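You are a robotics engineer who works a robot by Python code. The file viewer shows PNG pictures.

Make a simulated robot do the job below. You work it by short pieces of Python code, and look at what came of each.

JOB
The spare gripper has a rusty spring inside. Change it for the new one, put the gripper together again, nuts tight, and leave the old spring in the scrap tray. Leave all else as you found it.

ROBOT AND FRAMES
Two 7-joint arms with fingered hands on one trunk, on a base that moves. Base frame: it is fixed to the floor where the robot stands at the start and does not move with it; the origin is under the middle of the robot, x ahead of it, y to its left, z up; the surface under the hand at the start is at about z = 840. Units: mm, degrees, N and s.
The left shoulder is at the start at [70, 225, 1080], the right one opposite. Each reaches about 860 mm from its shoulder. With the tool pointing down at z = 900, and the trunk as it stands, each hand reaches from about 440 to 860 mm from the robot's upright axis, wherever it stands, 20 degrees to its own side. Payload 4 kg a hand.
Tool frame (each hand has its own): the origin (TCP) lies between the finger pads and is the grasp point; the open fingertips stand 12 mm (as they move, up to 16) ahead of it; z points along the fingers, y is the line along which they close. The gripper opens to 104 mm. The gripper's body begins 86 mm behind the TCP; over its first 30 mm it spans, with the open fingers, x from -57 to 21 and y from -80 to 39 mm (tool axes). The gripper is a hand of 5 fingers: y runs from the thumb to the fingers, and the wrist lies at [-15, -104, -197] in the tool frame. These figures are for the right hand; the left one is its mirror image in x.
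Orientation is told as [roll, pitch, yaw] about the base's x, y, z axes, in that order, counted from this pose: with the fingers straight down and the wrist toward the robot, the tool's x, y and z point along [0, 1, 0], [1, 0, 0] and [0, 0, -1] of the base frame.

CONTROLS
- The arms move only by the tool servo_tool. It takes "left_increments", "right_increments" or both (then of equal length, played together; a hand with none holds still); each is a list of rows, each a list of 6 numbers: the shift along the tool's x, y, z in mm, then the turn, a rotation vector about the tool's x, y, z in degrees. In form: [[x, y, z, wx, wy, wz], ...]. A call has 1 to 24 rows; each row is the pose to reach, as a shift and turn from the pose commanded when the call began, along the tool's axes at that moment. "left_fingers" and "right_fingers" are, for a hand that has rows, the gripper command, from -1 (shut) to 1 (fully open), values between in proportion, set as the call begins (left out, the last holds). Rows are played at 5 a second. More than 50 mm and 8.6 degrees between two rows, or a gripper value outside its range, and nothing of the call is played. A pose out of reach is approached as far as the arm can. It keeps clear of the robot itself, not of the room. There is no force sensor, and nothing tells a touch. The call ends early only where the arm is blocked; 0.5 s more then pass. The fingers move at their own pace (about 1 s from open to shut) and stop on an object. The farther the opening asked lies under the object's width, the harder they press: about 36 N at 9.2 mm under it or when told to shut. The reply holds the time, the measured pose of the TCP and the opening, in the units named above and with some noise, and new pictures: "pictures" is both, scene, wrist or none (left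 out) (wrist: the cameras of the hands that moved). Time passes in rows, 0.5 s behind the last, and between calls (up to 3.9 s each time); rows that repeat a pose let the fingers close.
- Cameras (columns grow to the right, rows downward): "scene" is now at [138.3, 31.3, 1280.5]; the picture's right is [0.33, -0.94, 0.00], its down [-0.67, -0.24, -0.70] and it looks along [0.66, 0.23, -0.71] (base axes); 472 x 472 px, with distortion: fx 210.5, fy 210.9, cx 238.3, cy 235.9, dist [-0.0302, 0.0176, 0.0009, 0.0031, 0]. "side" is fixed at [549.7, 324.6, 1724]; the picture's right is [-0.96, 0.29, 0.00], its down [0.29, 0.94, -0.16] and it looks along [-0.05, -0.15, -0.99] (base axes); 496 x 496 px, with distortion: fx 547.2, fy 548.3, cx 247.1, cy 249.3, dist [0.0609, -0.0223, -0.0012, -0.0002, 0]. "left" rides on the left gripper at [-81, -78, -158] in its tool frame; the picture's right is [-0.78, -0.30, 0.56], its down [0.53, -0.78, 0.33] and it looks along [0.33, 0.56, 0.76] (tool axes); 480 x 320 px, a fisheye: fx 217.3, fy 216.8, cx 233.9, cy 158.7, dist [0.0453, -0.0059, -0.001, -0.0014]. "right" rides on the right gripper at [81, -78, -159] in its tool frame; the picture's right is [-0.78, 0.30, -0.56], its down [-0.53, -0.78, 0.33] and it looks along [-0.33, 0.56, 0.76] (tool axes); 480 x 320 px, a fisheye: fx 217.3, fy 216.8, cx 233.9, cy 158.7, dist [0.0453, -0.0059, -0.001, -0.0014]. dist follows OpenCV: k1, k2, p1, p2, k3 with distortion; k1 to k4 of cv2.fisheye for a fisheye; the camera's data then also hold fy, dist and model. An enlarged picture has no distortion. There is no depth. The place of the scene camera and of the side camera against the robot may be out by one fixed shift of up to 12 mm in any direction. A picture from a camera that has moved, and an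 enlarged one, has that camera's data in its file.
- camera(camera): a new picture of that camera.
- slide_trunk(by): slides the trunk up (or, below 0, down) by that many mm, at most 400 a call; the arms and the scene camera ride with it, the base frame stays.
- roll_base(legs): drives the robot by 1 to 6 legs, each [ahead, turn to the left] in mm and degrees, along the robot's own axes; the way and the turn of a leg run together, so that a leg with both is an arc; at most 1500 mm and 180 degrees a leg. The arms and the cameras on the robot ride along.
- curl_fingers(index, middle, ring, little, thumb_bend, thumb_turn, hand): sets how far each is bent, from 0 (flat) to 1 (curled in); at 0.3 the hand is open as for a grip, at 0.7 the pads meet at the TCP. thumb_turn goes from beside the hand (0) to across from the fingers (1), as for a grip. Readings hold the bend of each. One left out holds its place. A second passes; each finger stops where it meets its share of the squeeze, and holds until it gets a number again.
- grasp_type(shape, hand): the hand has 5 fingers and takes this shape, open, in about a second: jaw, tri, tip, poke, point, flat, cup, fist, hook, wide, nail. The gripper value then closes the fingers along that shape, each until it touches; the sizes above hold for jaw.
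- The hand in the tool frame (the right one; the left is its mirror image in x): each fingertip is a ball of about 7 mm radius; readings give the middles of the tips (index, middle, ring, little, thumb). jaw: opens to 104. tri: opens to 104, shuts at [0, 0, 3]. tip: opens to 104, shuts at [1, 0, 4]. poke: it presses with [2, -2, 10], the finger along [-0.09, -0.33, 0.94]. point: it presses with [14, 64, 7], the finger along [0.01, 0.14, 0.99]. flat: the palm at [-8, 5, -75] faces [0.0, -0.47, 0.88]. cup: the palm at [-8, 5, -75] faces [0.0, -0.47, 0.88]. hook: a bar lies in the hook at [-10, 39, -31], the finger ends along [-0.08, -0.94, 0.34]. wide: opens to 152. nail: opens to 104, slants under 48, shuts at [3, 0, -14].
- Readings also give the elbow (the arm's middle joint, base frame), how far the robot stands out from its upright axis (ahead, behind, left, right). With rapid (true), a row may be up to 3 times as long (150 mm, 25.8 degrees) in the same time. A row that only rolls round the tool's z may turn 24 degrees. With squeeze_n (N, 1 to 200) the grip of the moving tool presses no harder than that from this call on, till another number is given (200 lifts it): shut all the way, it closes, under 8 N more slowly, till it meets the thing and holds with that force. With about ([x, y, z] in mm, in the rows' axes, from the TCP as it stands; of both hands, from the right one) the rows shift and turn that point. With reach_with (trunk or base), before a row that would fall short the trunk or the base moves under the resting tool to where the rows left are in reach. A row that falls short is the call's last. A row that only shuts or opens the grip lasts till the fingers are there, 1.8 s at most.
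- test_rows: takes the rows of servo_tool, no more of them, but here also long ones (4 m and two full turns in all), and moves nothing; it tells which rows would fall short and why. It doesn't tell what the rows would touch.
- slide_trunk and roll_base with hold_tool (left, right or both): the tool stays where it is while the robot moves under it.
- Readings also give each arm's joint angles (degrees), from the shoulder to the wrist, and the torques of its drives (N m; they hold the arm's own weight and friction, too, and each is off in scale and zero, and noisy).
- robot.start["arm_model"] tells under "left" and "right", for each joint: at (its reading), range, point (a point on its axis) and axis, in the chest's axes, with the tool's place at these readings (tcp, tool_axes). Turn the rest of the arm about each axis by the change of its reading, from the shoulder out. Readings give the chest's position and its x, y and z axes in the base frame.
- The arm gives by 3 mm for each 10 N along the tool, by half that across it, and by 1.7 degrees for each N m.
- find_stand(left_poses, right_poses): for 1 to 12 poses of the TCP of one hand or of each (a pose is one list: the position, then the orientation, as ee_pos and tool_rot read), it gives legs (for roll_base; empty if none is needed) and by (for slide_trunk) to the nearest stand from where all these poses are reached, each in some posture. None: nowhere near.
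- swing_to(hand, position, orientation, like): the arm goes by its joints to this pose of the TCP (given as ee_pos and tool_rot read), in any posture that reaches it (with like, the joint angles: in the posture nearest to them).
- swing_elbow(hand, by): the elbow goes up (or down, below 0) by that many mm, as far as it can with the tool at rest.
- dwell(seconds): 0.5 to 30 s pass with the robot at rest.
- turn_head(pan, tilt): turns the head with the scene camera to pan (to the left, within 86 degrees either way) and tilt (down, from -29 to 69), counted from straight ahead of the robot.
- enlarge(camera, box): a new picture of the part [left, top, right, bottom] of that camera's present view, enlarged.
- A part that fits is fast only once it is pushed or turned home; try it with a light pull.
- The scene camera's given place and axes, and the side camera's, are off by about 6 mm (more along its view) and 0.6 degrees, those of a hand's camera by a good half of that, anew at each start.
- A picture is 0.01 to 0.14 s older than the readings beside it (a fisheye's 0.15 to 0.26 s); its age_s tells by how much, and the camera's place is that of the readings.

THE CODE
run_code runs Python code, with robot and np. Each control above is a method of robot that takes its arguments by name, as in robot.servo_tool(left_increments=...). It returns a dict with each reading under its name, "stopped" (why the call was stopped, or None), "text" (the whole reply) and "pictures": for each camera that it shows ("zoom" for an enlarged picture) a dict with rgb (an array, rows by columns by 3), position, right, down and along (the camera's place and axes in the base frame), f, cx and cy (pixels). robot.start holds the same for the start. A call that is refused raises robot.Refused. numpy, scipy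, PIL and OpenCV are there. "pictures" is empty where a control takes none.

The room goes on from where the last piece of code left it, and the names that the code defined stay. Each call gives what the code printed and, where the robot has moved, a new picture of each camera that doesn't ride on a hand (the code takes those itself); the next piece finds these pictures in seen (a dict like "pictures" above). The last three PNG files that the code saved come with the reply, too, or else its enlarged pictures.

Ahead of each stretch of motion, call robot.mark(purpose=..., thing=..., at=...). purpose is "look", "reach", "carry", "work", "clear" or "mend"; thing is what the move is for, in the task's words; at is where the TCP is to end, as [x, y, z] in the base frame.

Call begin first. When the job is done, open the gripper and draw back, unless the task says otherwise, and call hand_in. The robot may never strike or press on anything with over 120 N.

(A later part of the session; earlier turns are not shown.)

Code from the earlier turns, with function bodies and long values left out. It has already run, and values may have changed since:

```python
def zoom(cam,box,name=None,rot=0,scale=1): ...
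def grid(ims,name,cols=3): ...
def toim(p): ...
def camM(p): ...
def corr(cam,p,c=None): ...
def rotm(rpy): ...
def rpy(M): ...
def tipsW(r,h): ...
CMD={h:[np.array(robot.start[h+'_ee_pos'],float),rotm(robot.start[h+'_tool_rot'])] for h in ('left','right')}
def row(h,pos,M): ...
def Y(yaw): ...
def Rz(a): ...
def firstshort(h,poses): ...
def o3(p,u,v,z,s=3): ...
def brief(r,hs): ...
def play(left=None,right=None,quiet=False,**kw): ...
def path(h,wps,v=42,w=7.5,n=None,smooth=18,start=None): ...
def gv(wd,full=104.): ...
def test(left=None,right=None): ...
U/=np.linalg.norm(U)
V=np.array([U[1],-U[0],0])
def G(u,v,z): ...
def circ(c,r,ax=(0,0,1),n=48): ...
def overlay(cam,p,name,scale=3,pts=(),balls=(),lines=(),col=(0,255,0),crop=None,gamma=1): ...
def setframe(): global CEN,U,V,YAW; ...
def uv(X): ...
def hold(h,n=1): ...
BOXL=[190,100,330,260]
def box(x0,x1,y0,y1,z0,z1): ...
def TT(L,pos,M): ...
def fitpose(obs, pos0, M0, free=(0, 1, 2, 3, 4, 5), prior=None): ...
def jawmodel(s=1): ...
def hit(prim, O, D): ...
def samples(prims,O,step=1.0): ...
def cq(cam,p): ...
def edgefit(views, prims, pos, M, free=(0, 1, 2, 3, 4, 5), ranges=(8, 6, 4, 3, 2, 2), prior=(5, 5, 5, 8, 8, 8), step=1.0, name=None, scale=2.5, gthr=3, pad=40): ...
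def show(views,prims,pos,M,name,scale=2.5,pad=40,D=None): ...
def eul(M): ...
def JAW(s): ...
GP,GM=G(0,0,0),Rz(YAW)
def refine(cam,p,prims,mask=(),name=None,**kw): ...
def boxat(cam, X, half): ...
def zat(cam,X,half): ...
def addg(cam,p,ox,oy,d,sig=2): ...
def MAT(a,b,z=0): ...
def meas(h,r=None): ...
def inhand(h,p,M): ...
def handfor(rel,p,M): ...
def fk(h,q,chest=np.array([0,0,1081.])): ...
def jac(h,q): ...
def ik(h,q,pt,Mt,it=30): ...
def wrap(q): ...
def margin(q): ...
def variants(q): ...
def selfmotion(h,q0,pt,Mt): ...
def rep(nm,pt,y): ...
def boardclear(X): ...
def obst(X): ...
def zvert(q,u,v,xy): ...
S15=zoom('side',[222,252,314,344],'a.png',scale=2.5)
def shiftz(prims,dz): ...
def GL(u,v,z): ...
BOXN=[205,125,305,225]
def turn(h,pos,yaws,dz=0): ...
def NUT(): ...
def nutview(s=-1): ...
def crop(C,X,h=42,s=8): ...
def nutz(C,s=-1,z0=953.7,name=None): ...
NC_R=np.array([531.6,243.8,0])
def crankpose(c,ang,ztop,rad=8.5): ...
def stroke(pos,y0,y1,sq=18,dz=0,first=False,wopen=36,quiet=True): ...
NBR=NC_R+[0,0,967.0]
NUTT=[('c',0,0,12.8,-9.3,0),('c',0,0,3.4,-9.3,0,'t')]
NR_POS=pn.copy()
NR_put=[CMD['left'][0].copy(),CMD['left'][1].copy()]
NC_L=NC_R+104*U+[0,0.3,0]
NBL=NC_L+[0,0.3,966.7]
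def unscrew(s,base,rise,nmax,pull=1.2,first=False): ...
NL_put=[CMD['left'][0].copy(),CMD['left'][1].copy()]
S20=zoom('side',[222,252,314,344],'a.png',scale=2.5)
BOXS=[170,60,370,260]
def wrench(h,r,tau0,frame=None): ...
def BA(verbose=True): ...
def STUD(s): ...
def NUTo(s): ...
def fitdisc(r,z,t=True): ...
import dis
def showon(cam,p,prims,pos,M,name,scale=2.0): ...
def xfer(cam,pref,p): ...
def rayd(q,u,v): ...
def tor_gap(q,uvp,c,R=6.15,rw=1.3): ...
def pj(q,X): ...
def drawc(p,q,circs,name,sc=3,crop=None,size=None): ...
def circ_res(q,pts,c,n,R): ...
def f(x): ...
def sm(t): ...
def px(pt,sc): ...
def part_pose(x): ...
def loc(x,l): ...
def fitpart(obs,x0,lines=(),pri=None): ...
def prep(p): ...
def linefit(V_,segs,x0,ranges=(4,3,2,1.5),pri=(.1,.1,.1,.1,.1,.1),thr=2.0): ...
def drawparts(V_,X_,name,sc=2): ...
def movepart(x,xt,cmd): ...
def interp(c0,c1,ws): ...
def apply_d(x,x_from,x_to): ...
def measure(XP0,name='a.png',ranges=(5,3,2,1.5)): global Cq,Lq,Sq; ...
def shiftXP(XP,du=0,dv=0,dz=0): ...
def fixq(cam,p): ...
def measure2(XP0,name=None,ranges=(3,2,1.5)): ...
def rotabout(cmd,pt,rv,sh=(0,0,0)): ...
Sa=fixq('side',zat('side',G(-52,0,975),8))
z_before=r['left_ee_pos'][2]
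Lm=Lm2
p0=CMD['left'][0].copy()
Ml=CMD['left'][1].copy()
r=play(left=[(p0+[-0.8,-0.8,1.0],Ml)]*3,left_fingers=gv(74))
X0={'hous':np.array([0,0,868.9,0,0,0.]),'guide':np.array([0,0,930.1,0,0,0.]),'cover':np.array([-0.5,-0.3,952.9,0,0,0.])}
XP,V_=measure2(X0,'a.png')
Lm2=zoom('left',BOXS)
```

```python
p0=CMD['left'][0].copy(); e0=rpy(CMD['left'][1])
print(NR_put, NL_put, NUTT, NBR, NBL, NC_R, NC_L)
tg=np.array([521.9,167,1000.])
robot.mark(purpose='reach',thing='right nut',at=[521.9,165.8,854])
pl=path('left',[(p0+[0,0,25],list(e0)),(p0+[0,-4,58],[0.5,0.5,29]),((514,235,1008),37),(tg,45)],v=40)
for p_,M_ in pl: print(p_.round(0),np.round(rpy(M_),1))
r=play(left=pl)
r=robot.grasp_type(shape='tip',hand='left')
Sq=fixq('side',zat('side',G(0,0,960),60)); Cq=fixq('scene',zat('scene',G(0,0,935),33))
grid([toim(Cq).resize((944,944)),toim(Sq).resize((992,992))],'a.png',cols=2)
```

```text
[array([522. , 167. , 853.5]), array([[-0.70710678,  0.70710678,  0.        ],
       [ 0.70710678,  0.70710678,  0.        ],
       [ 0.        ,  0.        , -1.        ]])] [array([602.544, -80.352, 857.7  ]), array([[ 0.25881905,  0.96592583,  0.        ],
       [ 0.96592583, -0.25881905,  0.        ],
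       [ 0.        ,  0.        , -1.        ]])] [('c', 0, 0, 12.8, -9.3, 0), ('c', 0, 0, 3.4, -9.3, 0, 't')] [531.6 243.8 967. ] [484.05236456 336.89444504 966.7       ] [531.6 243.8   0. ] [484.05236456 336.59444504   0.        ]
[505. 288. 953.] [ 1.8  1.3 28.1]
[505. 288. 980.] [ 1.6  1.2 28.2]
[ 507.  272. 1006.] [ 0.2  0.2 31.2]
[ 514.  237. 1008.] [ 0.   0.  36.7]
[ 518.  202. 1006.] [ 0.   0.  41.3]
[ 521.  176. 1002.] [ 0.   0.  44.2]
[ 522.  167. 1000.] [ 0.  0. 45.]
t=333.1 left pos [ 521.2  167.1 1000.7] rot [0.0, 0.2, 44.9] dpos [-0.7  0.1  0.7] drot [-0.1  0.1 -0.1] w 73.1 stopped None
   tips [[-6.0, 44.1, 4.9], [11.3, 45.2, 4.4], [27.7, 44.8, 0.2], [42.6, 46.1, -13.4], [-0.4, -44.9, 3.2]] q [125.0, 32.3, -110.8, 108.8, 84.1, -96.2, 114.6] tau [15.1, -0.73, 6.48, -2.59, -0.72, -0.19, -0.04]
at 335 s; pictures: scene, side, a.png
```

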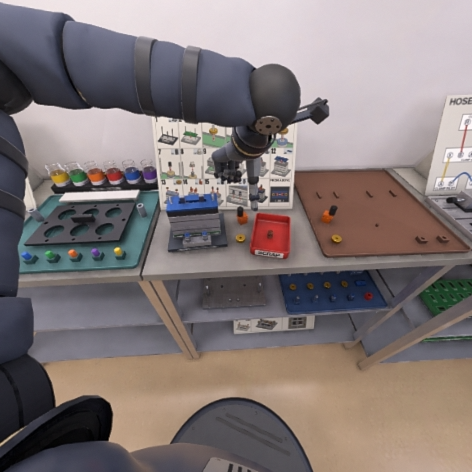

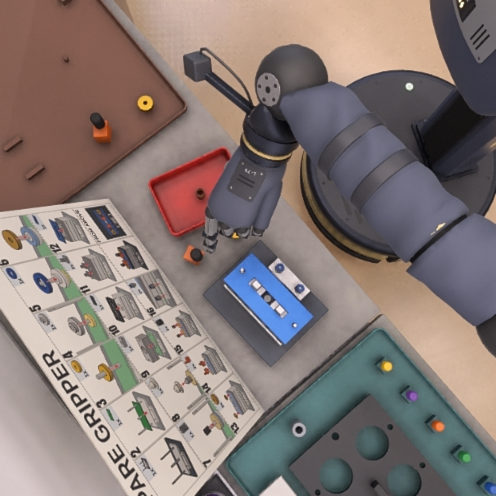

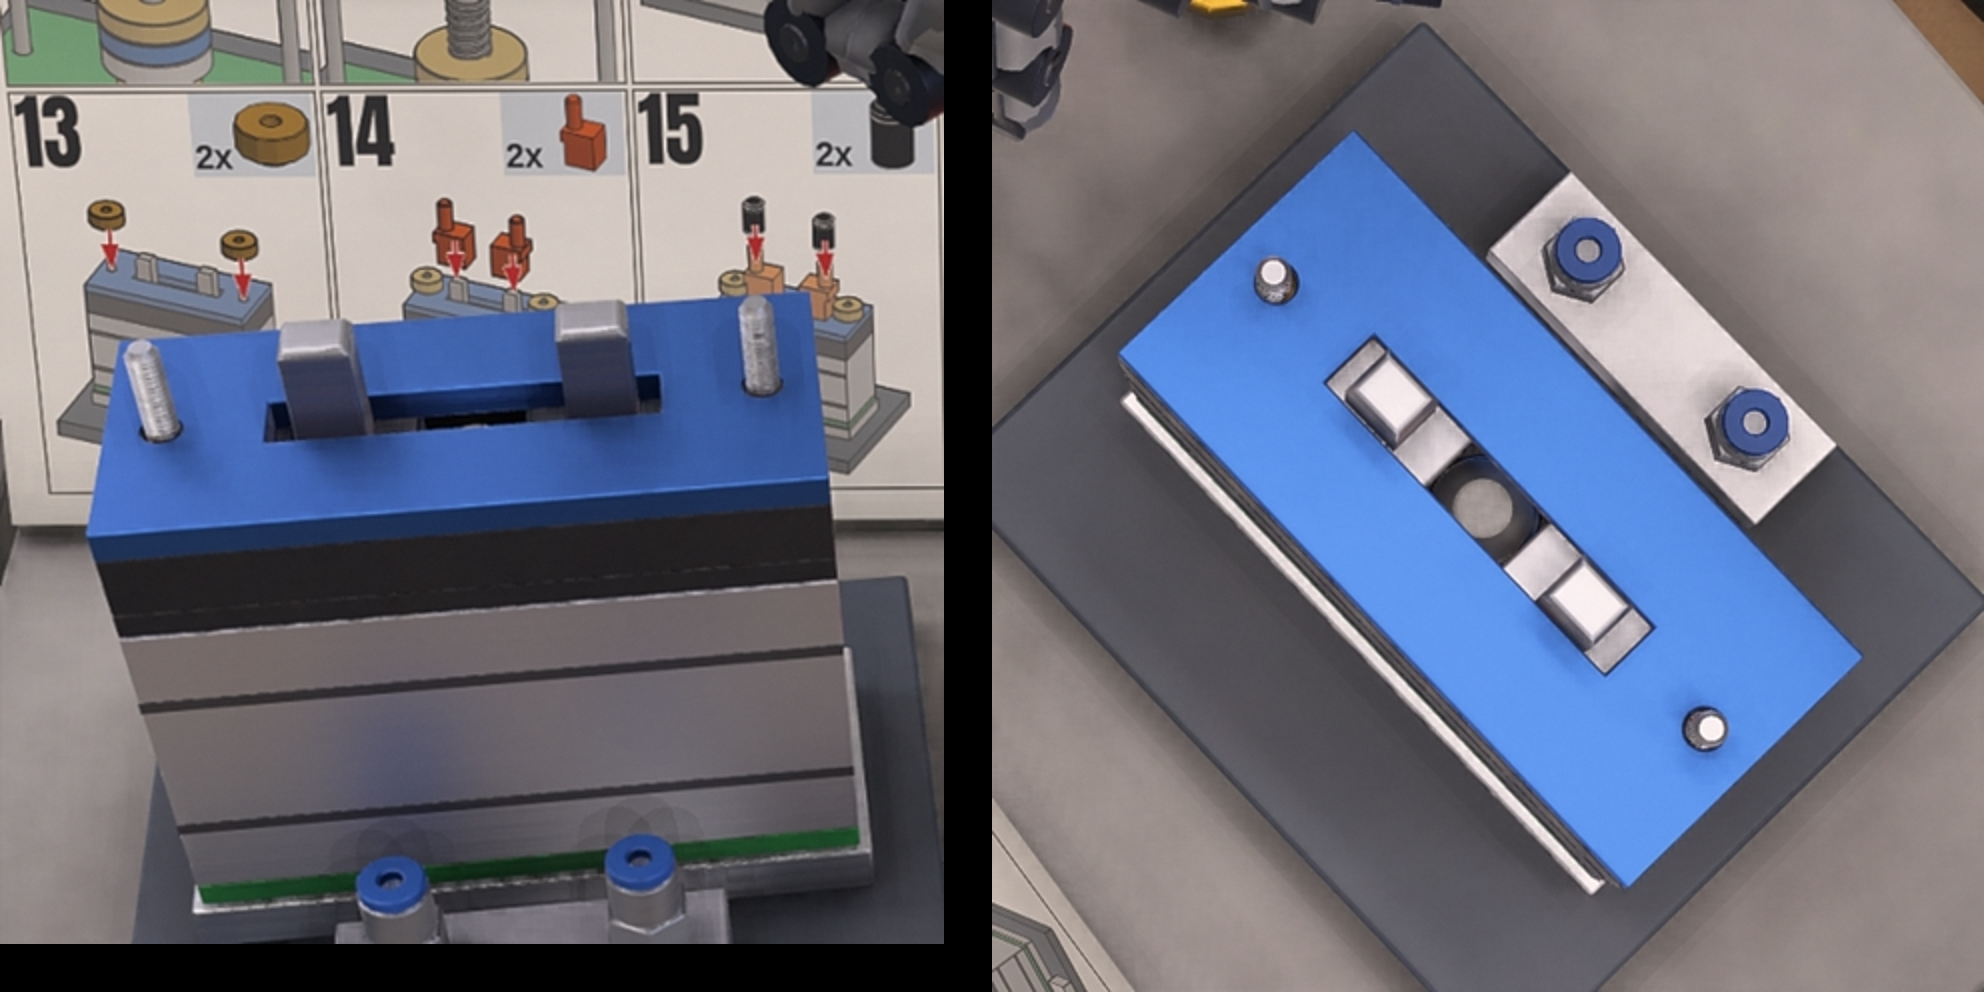

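```python
grid([toim(S20).resize((900,900)),toim(S15).resize((900,900))],'a.png',cols=2)
Sn=fixq('side',zat('side',np.array([602.7,-77.9,858]),14))
Lq=zoom('left',BOXL)
Cn=fixq('scene',zat('scene',np.array([521.4,167.2,852]),14))
grid([toim(Sn),toim(Lq),toim(Cn)],'b.png',cols=3)
dis.dis(stroke)
```

```text
7            RESUME                   0

   8            LOAD_GLOBAL              0 (np)
                LOAD_ATTR                3 (array + NULL|self)
                LOAD_FAST                0 (pos)
                LOAD_GLOBAL              4 (float)
                CALL                     2
                STORE_FAST               0 (pos)

   9            LOAD_GLOBAL              0 (np)
                LOAD_ATTR                3 (array + NULL|self)
                BUILD_LIST               0
                LOAD_CONST               1 ((0.15, 0.38, 0.61, 0.84, 1.0))
                LIST_EXTEND              1
                CALL                     1
                STORE_FAST               8 (fr)

  10            LOAD_FAST                5 (first)
                TO_BOOL
                POP_JUMP_IF_TRUE       141 (to L5)

  11            LOAD_GLOBAL              7 (rpy + NULL)
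                LOAD_GLOBAL              8 (CMD)
                LOAD_CONST               2 ('left')
                BINARY_SUBSCR
                LOAD_CONST               3 (1)
                BINARY_SUBSCR
                CALL                     1
                LOAD_CONST               4 (2)
                BINARY_SUBSCR
                STORE_FAST               9 (yc)
                LOAD_GLOBAL              8 (CMD)
                LOAD_CONST               2 ('left')
                BINARY_SUBSCR
                LOAD_CONST               5 (0)
                BINARY_SUBSCR
                LOAD_ATTR               11 (copy + NULL|self)
                CALL                     0
                STORE_FAST              10 (pc)

  12            LOAD_GLOBAL             13 (hold + NULL)
                LOAD_CONST               2 ('left')
                LOAD_CONST               3 (1)
                CALL                     2
                LOAD_FAST                8 (fr)
                GET_ITER
                LOAD_FAST_AND_CLEAR     11 (f)
                SWAP                     2
        L1:     BUILD_LIST               0
                SWAP                     2
                GET_ITER
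        L2:     FOR_ITER                44 (to L3)
                STORE_FAST_LOAD_FAST   186 (f, pc)
                LOAD_FAST_LOAD_FAST     10 (pos, pc)
                BINARY_OP               10 (-)
                LOAD_GLOBAL             15 (min + NULL)
                LOAD_CONST               3 (1)
                LOAD_FAST               11 (f)
                LOAD_CONST               6 (1.3)
                BINARY_OP                5 (*)
                CALL                     2
                BINARY_OP                5 (*)
                BINARY_OP                0 (+)
                LOAD_GLOBAL             17 (Y + NULL)
                LOAD_FAST_LOAD_FAST    145 (yc, y0)
                LOAD_FAST                9 (yc)
                BINARY_OP               10 (-)
                LOAD_FAST               11 (f)
                BINARY_OP                5 (*)
                BINARY_OP                0 (+)
                CALL                     1
                BUILD_TUPLE              2
                LIST_APPEND              2
                JUMP_BACKWARD           46 (to L2)
        L3:     END_FOR
                POP_TOP
        L4:     SWAP                     2
                STORE_FAST              11 (f)
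                BINARY_OP                0 (+)
                STORE_FAST              12 (ps)

  13            LOAD_GLOBAL             19 (play + NULL)
                LOAD_FAST               12 (ps)
                LOAD_GLOBAL             21 (gv + NULL)
                LOAD_FAST                6 (wopen)
                CALL                     1
                LOAD_CONST               7 (True)
                LOAD_CONST               8 (('left_fingers', 'quiet'))
                CALL_KW                  3
                POP_TOP

  14    L5:     LOAD_GLOBAL             13 (hold + NULL)
                LOAD_CONST               2 ('left')
                LOAD_CONST               3 (1)
                CALL                     2
                LOAD_FAST                8 (fr)
                GET_ITER
                LOAD_FAST_AND_CLEAR     11 (f)
                SWAP                     2
        L6:     BUILD_LIST               0
                SWAP                     2
                GET_ITER
        L7:     FOR_ITER                31 (to L8)
                STORE_FAST_LOAD_FAST   176 (f, pos)
                LOAD_CONST               5 (0)
                LOAD_CONST               5 (0)
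                LOAD_FAST_LOAD_FAST     75 (dz, f)
                BINARY_OP                5 (*)
                BUILD_LIST               3
                BINARY_OP                0 (+)
                LOAD_GLOBAL             17 (Y + NULL)
                LOAD_FAST_LOAD_FAST     18 (y0, y1)
                LOAD_FAST                1 (y0)
                BINARY_OP               10 (-)
                LOAD_FAST               11 (f)
                BINARY_OP                5 (*)
                BINARY_OP                0 (+)
                CALL                     1
                BUILD_TUPLE              2
                LIST_APPEND              2
                JUMP_BACKWARD           33 (to L7)
        L8:     END_FOR
                POP_TOP
        L9:     SWAP                     2
                STORE_FAST              11 (f)
                BINARY_OP                0 (+)
                STORE_FAST              12 (ps)

  15            LOAD_GLOBAL             19 (play + NULL)
                LOAD_FAST               12 (ps)
                LOAD_CONST               9 (-1)
                LOAD_FAST_LOAD_FAST     55 (sq, quiet)
                LOAD_CONST              10 (('left_fingers', 'squeeze_n', 'quiet'))
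                CALL_KW                  4
                RETURN_VALUE

  --   L10:     SWAP                     2
                POP_TOP

  12            SWAP                     2
                STORE_FAST              11 (f)
                RERAISE                  0

  --   L11:     SWAP                     2
                POP_TOP

  14            SWAP                     2
                STORE_FAST              11 (f)
                RERAISE                  0
ExceptionTable:
  L1 to L4 -> L10 [3]
  L6 to L9 -> L11 [3]
at 337 s; pictures: a.png, b.png
```

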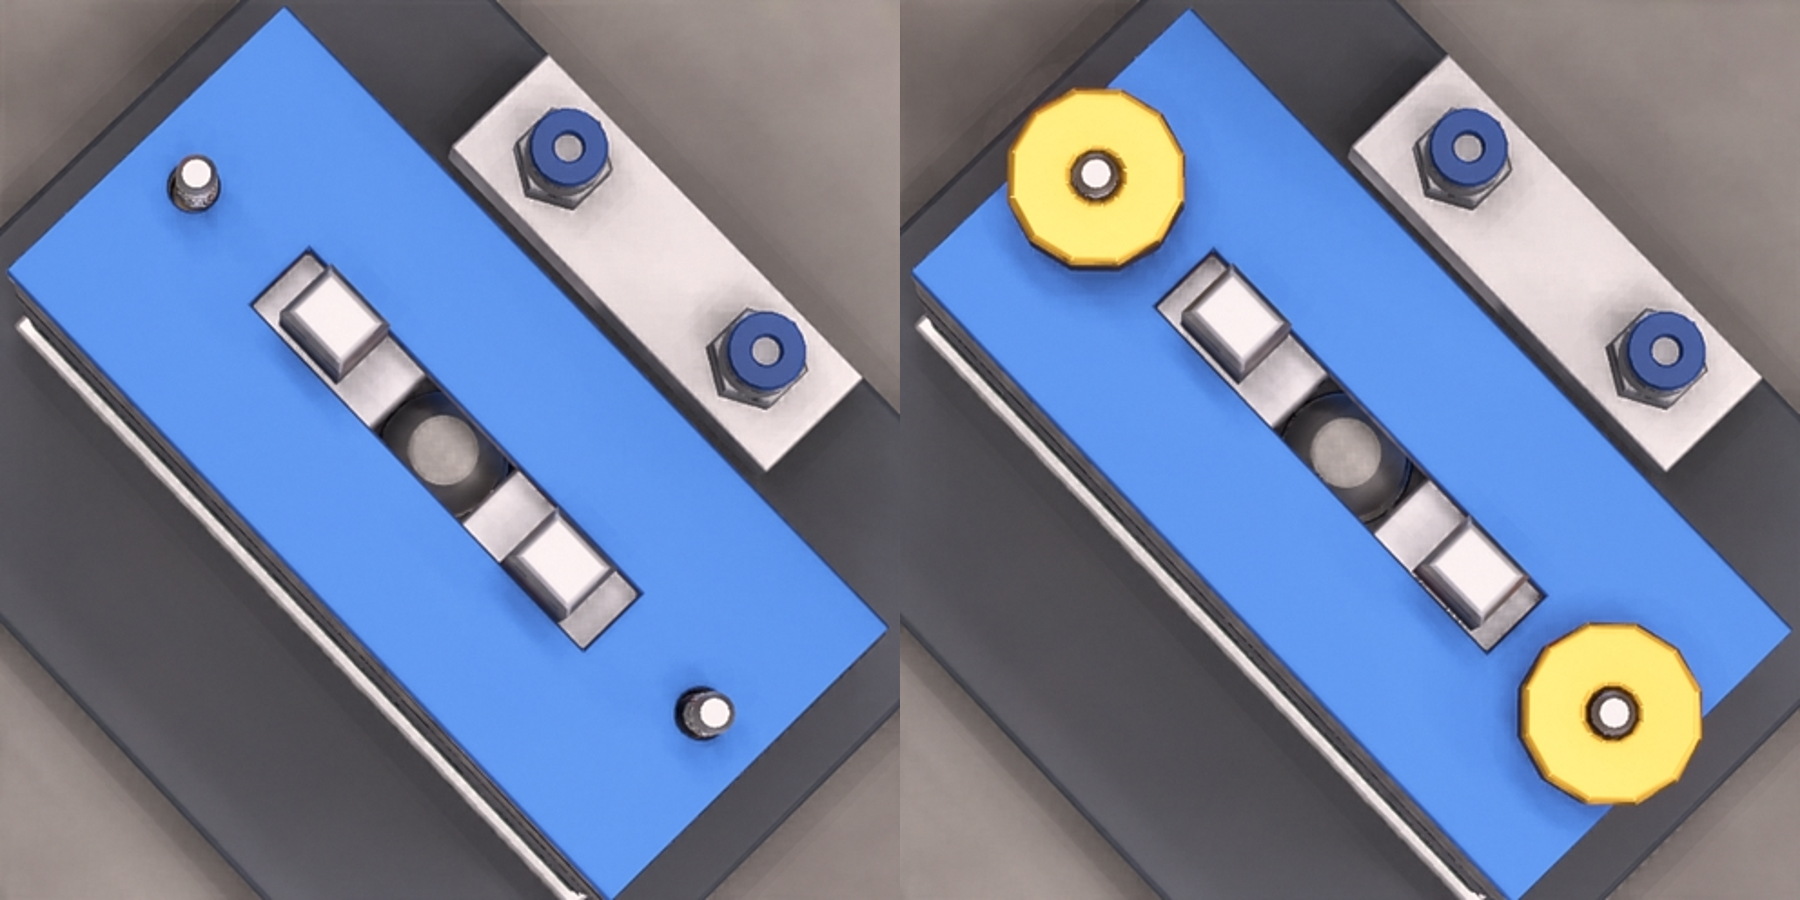

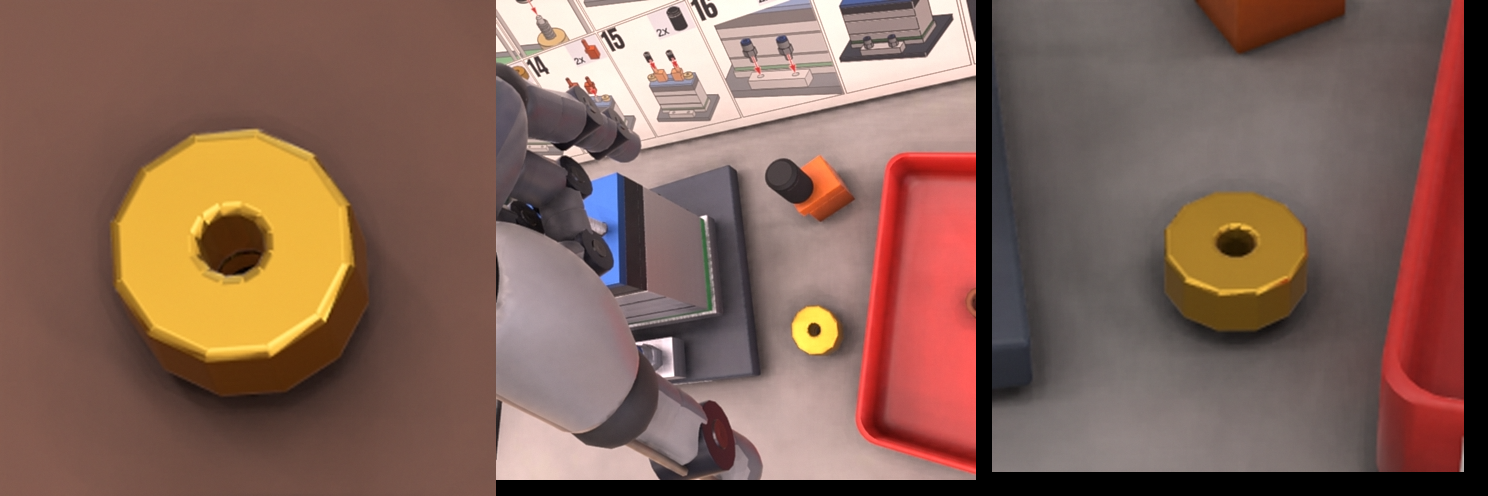

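```python
tg=np.array([522.0,166.6,868.])
pl=path('left',[(tg+[0,0,70],45),(tg,45)],v=30)+[(tg+[0,0,-0.3],Y(45))]
print([p_[0][2].round(0) for p_ in pl])
r=play(left=pl,left_fingers=gv(34))
Lq=zoom('left',BOXN)
pn,Mn,info=edgefit([('left',Lq,())],NUTT,np.array(NR_POS,float),np.eye(3),free=(0,1),name='a.png')
print(pn,info,inhand('left',pn,Mn)[0])
toim(Lq).resize((800,800)).save('b.png')
```

```text
[np.float64(993.0), np.float64(974.0), np.float64(947.0), np.float64(921.0), np.float64(894.0), np.float64(875.0), np.float64(868.0), np.float64(868.0)]
t=340.7 left pos [523.8 166.6 866.8] rot [0.0, 0.2, 44.8] dpos [ 1.8  0.  -0.9] drot [-0.1  0.1 -0.2] w 32.7 stopped None
   tips [[-0.5, 22.6, 3.7], [9.4, -3.9, -47.1], [25.2, -6.8, -55.1], [36.8, -7.5, -61.6], [0.1, -23.7, 2.0]] q [111.5, 30.7, -118.3, 112.7, 70.2, -88.6, 126.6] tau [15.41, -0.18, 6.33, -1.39, -0.64, -0.35, 0.0]
[522.25095508 167.9928614  854.06013343] n=97 med=0.74 [ 2.07984373 -0.073228   12.7401998 ]
at 341 s; pictures: scene, side, a.png, b.png
```

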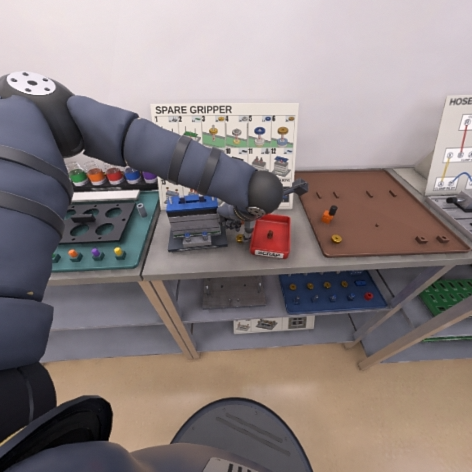

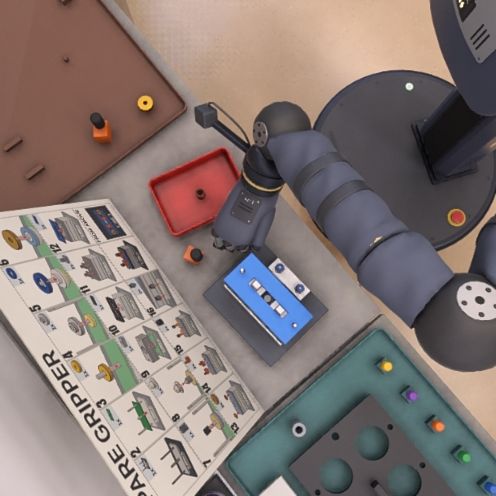

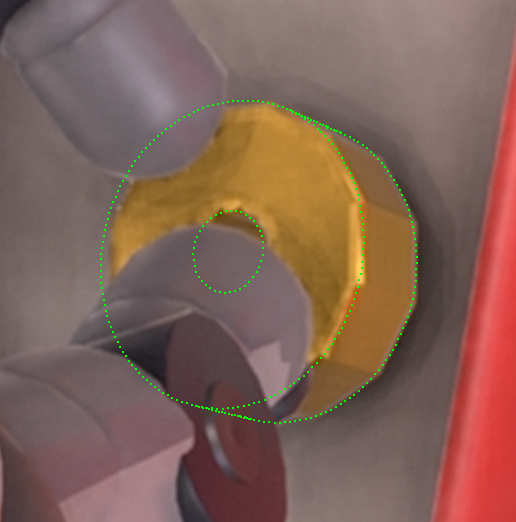

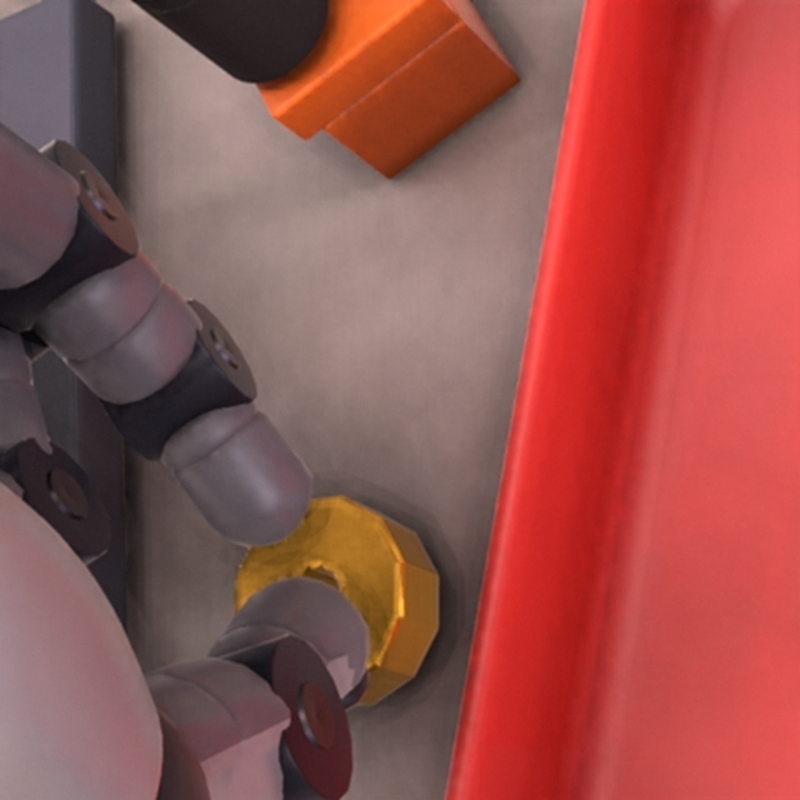

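```python
rr=robot.camera(camera='left')
print(rr['text'][:200])
Lq=zoom('left',BOXN)
NM=[[(0,70),(90,150),(190,280),(185,330),(215,370),(225,430),(210,480),(0,480)]]
pn,Mn,info=edgefit([('left',Lq,NM)],NUTT,np.array(NR_POS,float),np.eye(3),free=(0,1))
def tcp_from_pic(cam,p):
    # tool pose implied by a hand camera picture (uncorrected mount)
    return np.array(p['position'])
print(pn,info,Lq['position'],inhand('left',pn,Mn)[0])
```

```text
taken
[522.24729415 167.99937256 854.06013343] n=97 med=0.70 [ 525.4   56.1 1025.7] [ 2.08704348 -0.07123772 12.74019286]
at 341 s; pictures: 728_zoom.png
```

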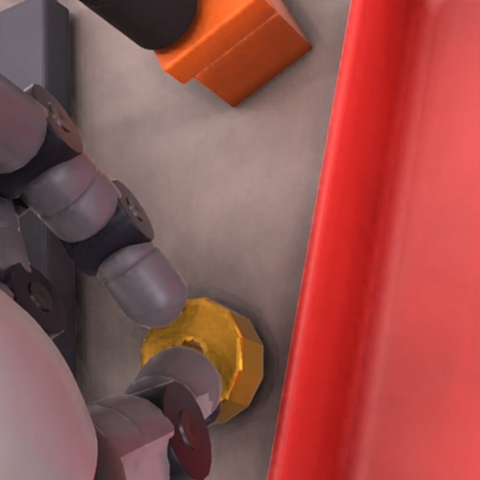

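```python
tg=np.array([521.5,167.2,854.0])
r=play(left=[(tg+[0,0,8],Y(45)),(tg+[0,0,3],Y(45)),(tg+[0,0,0.2],Y(45)),(tg,Y(45))])
Lq=zoom('left',BOXN)
pn,Mn,info=edgefit([('left',Lq,NM)],NUTT,np.array(NR_POS,float),np.eye(3),free=(0,1),name='a.png')
print(pn,info,inhand('left',pn,Mn)[0])
```

```text
t=341.7 left pos [521.5 166.9 853.7] rot [0.0, 0.2, 44.8] dpos [ 0.  -0.3 -0.3] drot [-0.1  0.1 -0.2] w 35.9 stopped None
   tips [[0.1, 23.7, 3.9], [9.4, -3.9, -47.1], [25.2, -6.8, -55.1], [36.8, -7.5, -61.6], [0.5, -25.2, 3.1]] q [110.5, 30.2, -119.9, 112.8, 68.8, -87.2, 128.1] tau [15.25, 0.04, 6.02, -1.79, -0.61, -0.33, -0.04]
[521.45149816 167.73099515 854.06013343] n=150 med=0.49 [ 0.6238259   0.54987167 -0.36205504]
at 342 s; pictures: scene, side, a.png
```

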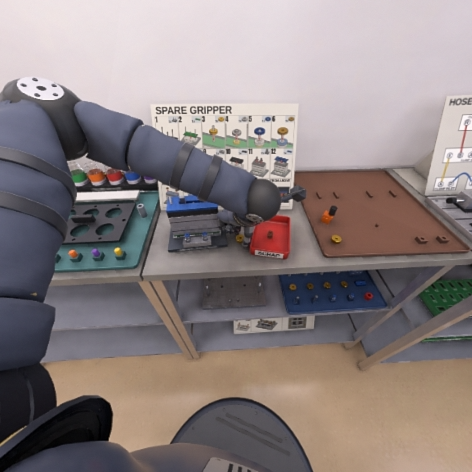

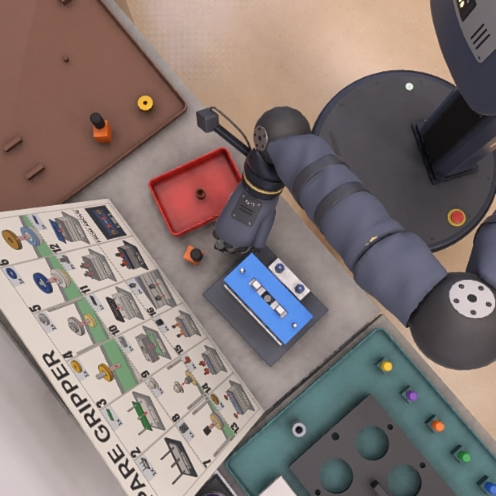

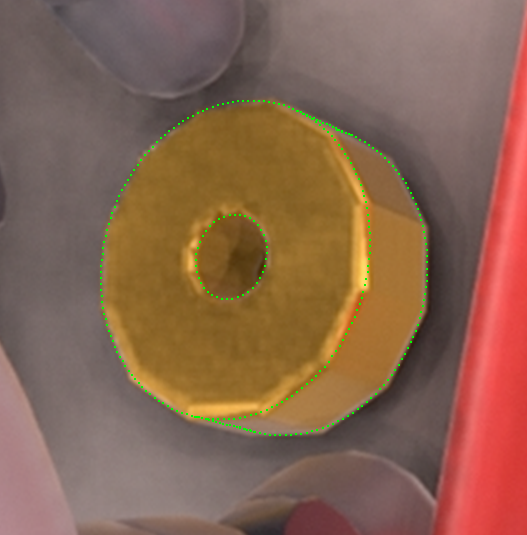

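```python
r=play(left=hold('left',3),left_fingers=-1,squeeze_n=14)
Ln0=zoom('left',BOXN)
p0=CMD['left'][0].copy(); tg=np.array([531.6,243.8,987.])
robot.mark(purpose='carry',thing='right nut',at=[531.6,243.8,971])
pl=[(p0+[0,0,5],Y(45))]+path('left',[(p0+[0,0,15],45),(p0+[0,0,90],52),((524,185,995),66),((531,238,1002),77),(tg,78)],v=34)[1:]+[(tg+[0,0,-0.3],Y(78))]
for p_,M_ in pl: print(p_.round(0),np.round(rpy(M_),1))
r=play(left=pl)
Lq=zoom('left',BOXL); Ln=zoom('left',BOXN); Cq=fixq('scene',zat('scene',G(-52,0,975),14))
grid([toim(Lq),toim(Ln),toim(Ln0),toim(Cq)],'a.png',cols=2)
```

```text
t=343.6 left pos [521.4 167.1 853.5] rot [0.0, 0.2, 44.8] dpos [-0.1 -0.1 -0.5] drot [-0.1  0.1 -0.2] w 23.3 stopped None
   tips [[-0.2, 15.5, 3.0], [8.6, -4.1, -56.5], [24.9, -7.0, -63.3], [36.0, -7.3, -68.9], [-0.4, -18.6, 1.7]] q [110.5, 30.3, -119.9, 112.8, 68.8, -87.2, 128.1] tau [15.7, -0.73, 6.2, -1.6, -0.62, -0.41, -0.01]
[522. 167. 859.] [ 0.  0. 45.]
[522. 167. 887.] [ 0.   0.  45.6]
[522. 167. 920.] [ 0.   0.  48.7]
[522. 168. 953.] [ 0.   0.  53.5]
[523. 175. 982.] [ 0.   0.  60.5]
[525. 190. 997.] [ 0.   0.  67.8]
[ 529.  222. 1001.] [ 0.   0.  74.3]
[531. 242. 995.] [ 0.   0.  77.7]
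[532. 244. 987.] [ 0.  0. 78.]
[532. 244. 987.] [ 0.  0. 78.]
t=345.9 left pos [532.2 243.1 986.4] rot [0.0, 0.0, 78.2] dpos [ 0.6 -0.7 -0.3] drot [0.  0.  0.2] w 23.3 stopped None
   tips [[-0.2, 15.5, 3.0], [9.1, -2.9, -58.6], [25.4, -3.4, -65.0], [37.1, -5.8, -70.8], [-0.2, -18.0, 1.3]] q [125.5, 32.5, -119.6, 99.2, 91.7, -104.0, 133.3] tau [15.15, -2.38, 6.12, -3.1, -0.62, -0.44, 0.04]
at 346 s; pictures: scene, side, a.png
```

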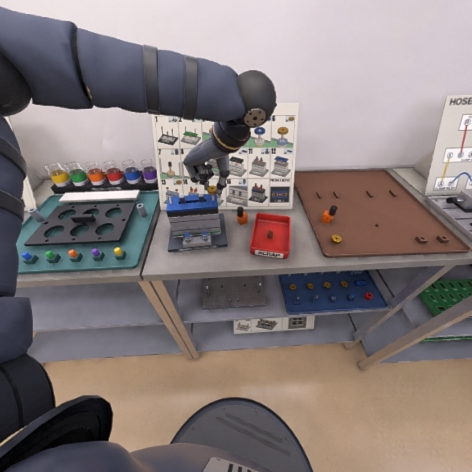

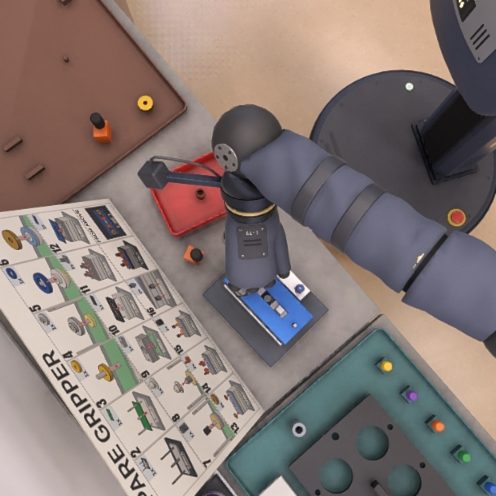

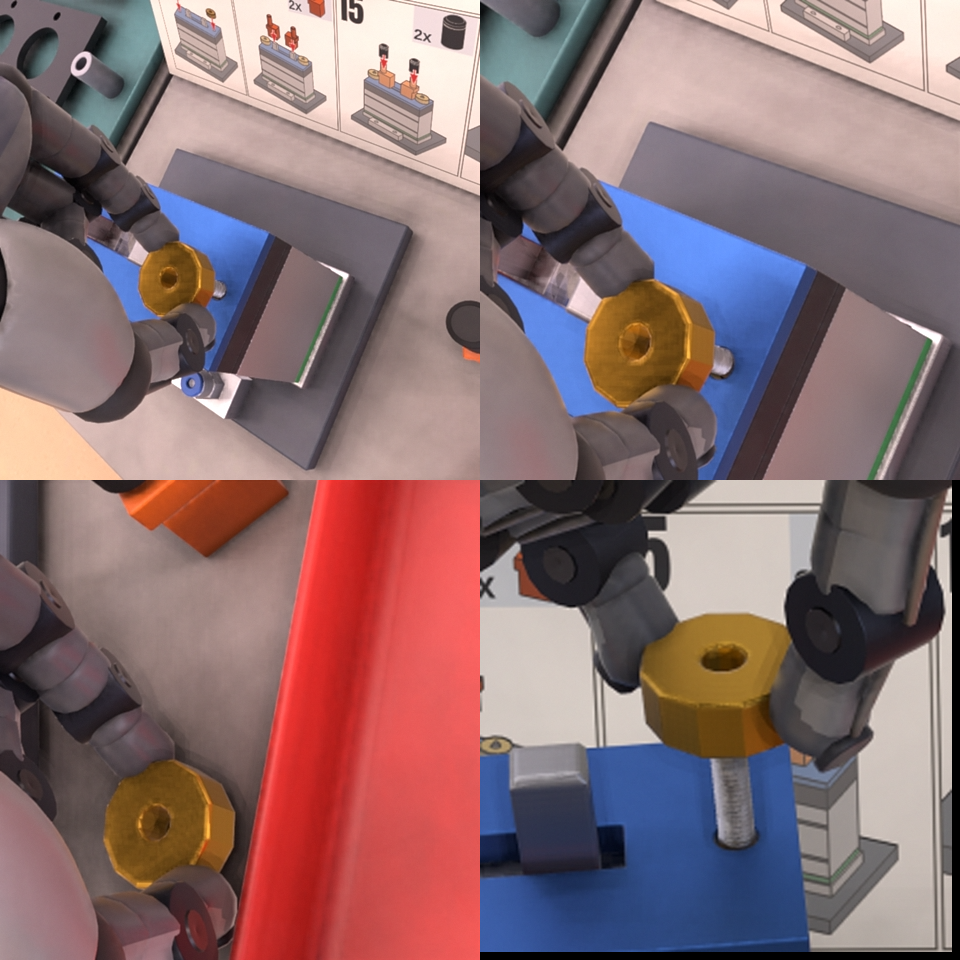

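```python
def COV(du=-0.2,dv=-0.5): return [('b',-27.7+dv,27.7+dv,-61.9+du,61.9+du,948.3,953.0),('b',-27.7,27.7,-61.9,61.9,868.9,930.1),('b',-27.7,27.7,-61.9,61.9,930.1,948.3,'n')]
def STD(s): return [('c',0,s*52,2.95,953,967.5)]
HM_N=[[(0,70),(60,100),(175,260),(178,285),(130,300),(100,290),(0,220)],[(0,270),(60,330),(100,420),(130,405),(170,383),(215,388),(240,420),(235,460),(210,480),(0,480)]]
NUTM=[[(100,340),(125,290),(165,272),(215,295),(240,330),(238,380),(215,395),(130,410)]]
def nutfit(s,Ln,Cq,z0,mC,guess=(0,0),name='a.png',ref=True):
    if ref: refine('left',Ln,COV()+STD(s)+[('b',-29.6,29.6,-63.6,63.6,853.6,864.7),('b',-63.5,63.5,-77.3,77.3,842,853.6)],mask=HM_N+NUTM,free=(0,1,2),prior=(2,2,2,1,1,1),name='b.png')
    pn,Mn,info=edgefit([('left',Ln,HM_N),('scene',Cq,mC)],NUTT,G(s*52+guess[0],guess[1],z0),GM,free=(0,1,2,3,4),ranges=(10,8,6,4,3,2,2),name=name)
    print('top',(uv(pn)-[s*52,0,0]).round(2),'bottom',(uv(pn-13*Mn[:,2])-[s*52,0,0]).round(2),'tilt',np.degrees(np.arccos(Mn[2,2])).round(1),info)
    return pn,Mn
mC=[[(285,150),(310,90),(472,90),(472,300),(320,295),(285,230)],[(100,100),(200,100),(200,150),(160,190),(150,215),(110,210)]]
pn,Mn=nutfit(-1,Ln,Cq,986.5,mC)
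drawc(Cq,Cq['_q'],[(-52,0,953,2.95,'red'),(-52,0,962,2.95,'red'),(-52,0,970,1.9,'red')],'c.png',sc=2)
```

```text
refine left object seen shifted by (u,v,z) [0.3 2.2 2.2] rot [0. 0. 0.] n=514 med=0.30
top [ -0.9  -2.4 987.5] bottom [ -1.4  -2.6 974.5] tilt 2.4 n=229 med=0.55
at 346 s; pictures: b.png, a.png, c.png
```

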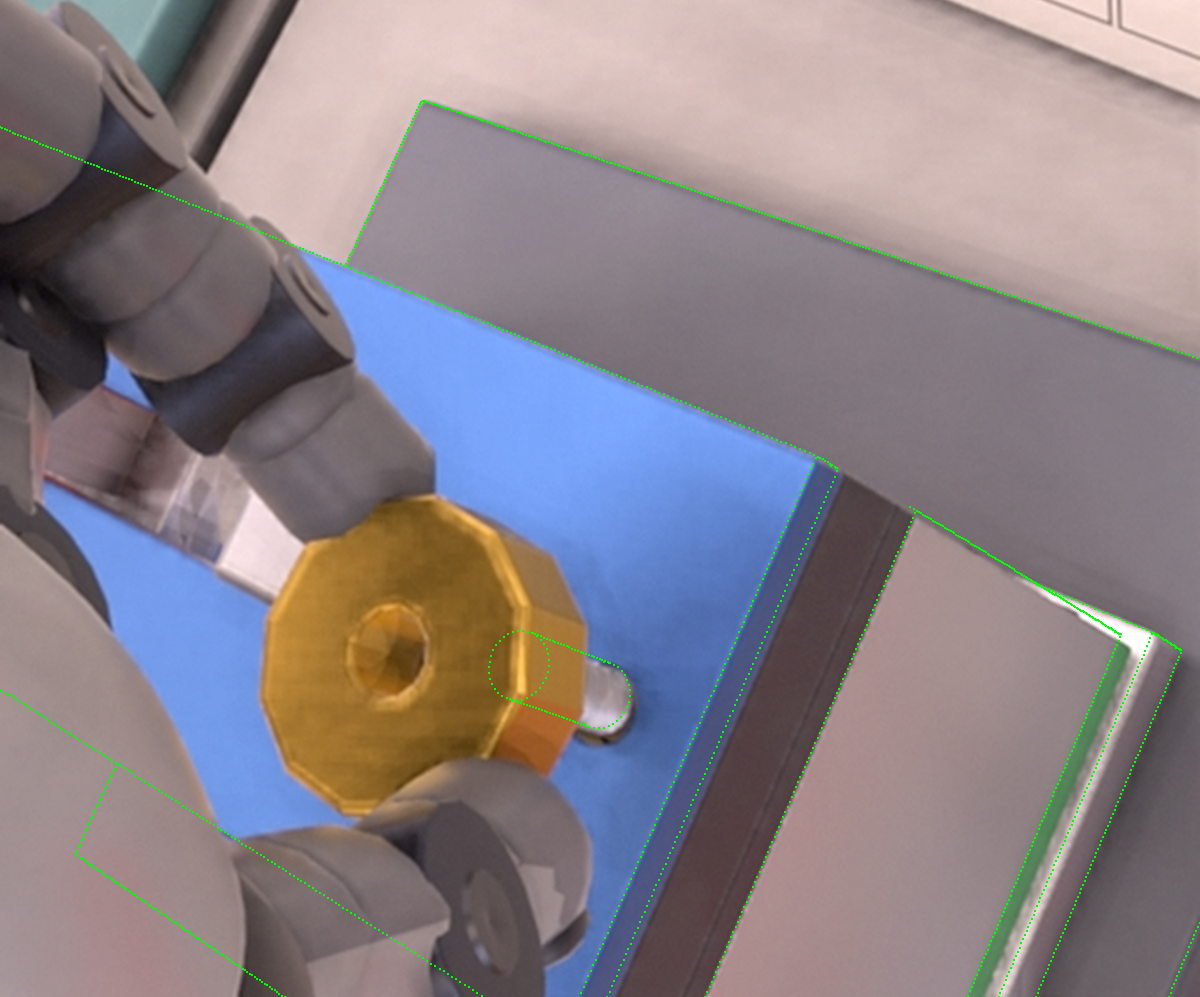

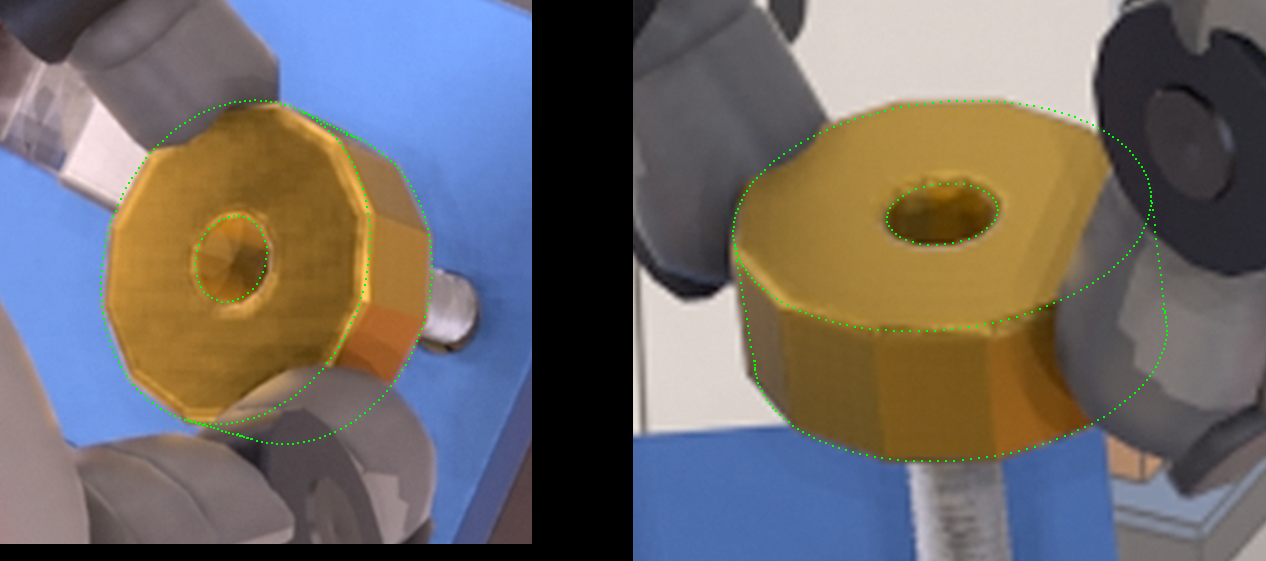

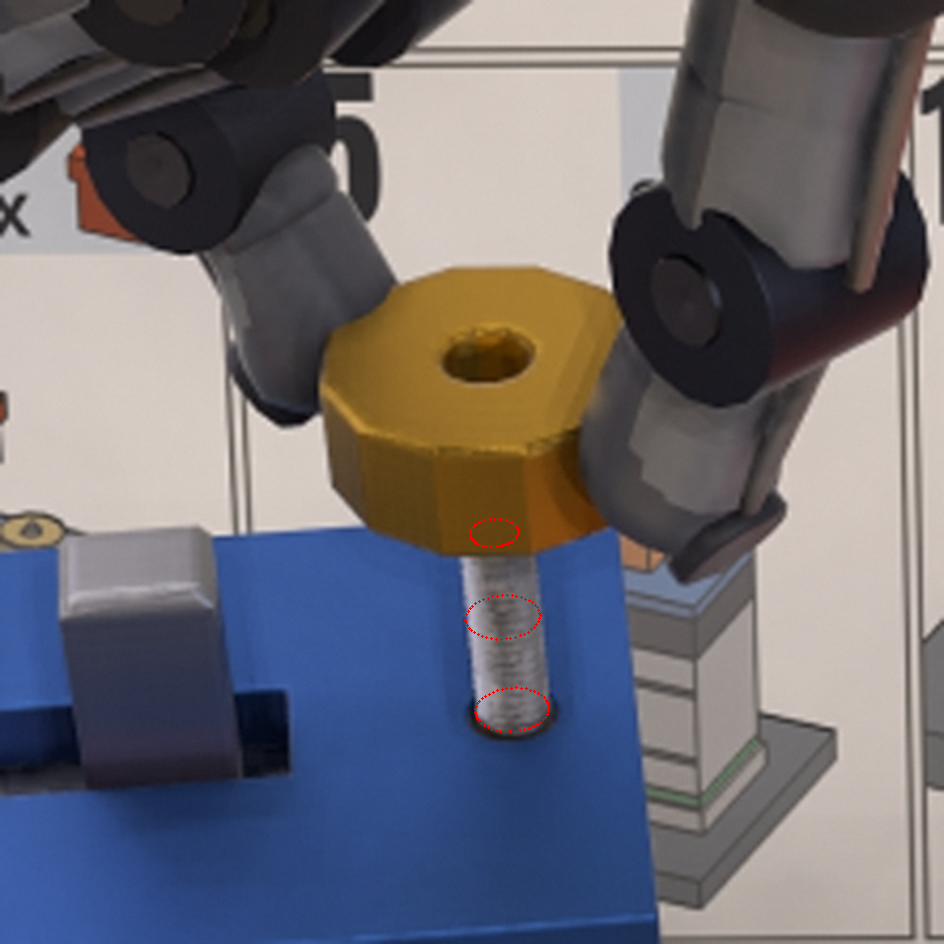

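```python
p0=CMD['left'][0]+1.1*U+2.0*V
r=play(left=[(p0+[0,0,dz],Y(78)) for dz in (-0.7,-2.2,-4.5,-7,-9.5,-9.8)])
Ln=zoom('left',BOXN); Cq=fixq('scene',zat('scene',G(-52,0,968),14))
pn,Mn=nutfit(-1,Ln,Cq,977.7,mC)
```

```text
t=347.3 left pos [533.8 244.7 977.3] rot [0.0, -0.1, 78.1] dpos [ 0.9 -1.   0.4] drot [ 0.1 -0.   0.1] w 23.3 stopped None
   tips [[-0.2, 15.5, 3.0], [9.1, -2.9, -58.6], [25.4, -3.4, -65.0], [37.1, -5.8, -70.8], [-0.2, -18.0, 1.3]] q [124.5, 32.7, -119.9, 99.6, 90.9, -103.3, 134.0] tau [15.94, -1.23, 6.4, -2.83, -0.39, -0.51, 0.06]
refine left object seen shifted by (u,v,z) [-1.2  1.5  0.3] rot [0. 0. 0.] n=464 med=0.52
top [  0.2  -0.4 977.2] bottom [ -0.1  -0.4 964.2] tilt 1.0 n=209 med=0.57
at 347 s; pictures: scene, side, b.png, a.png
```

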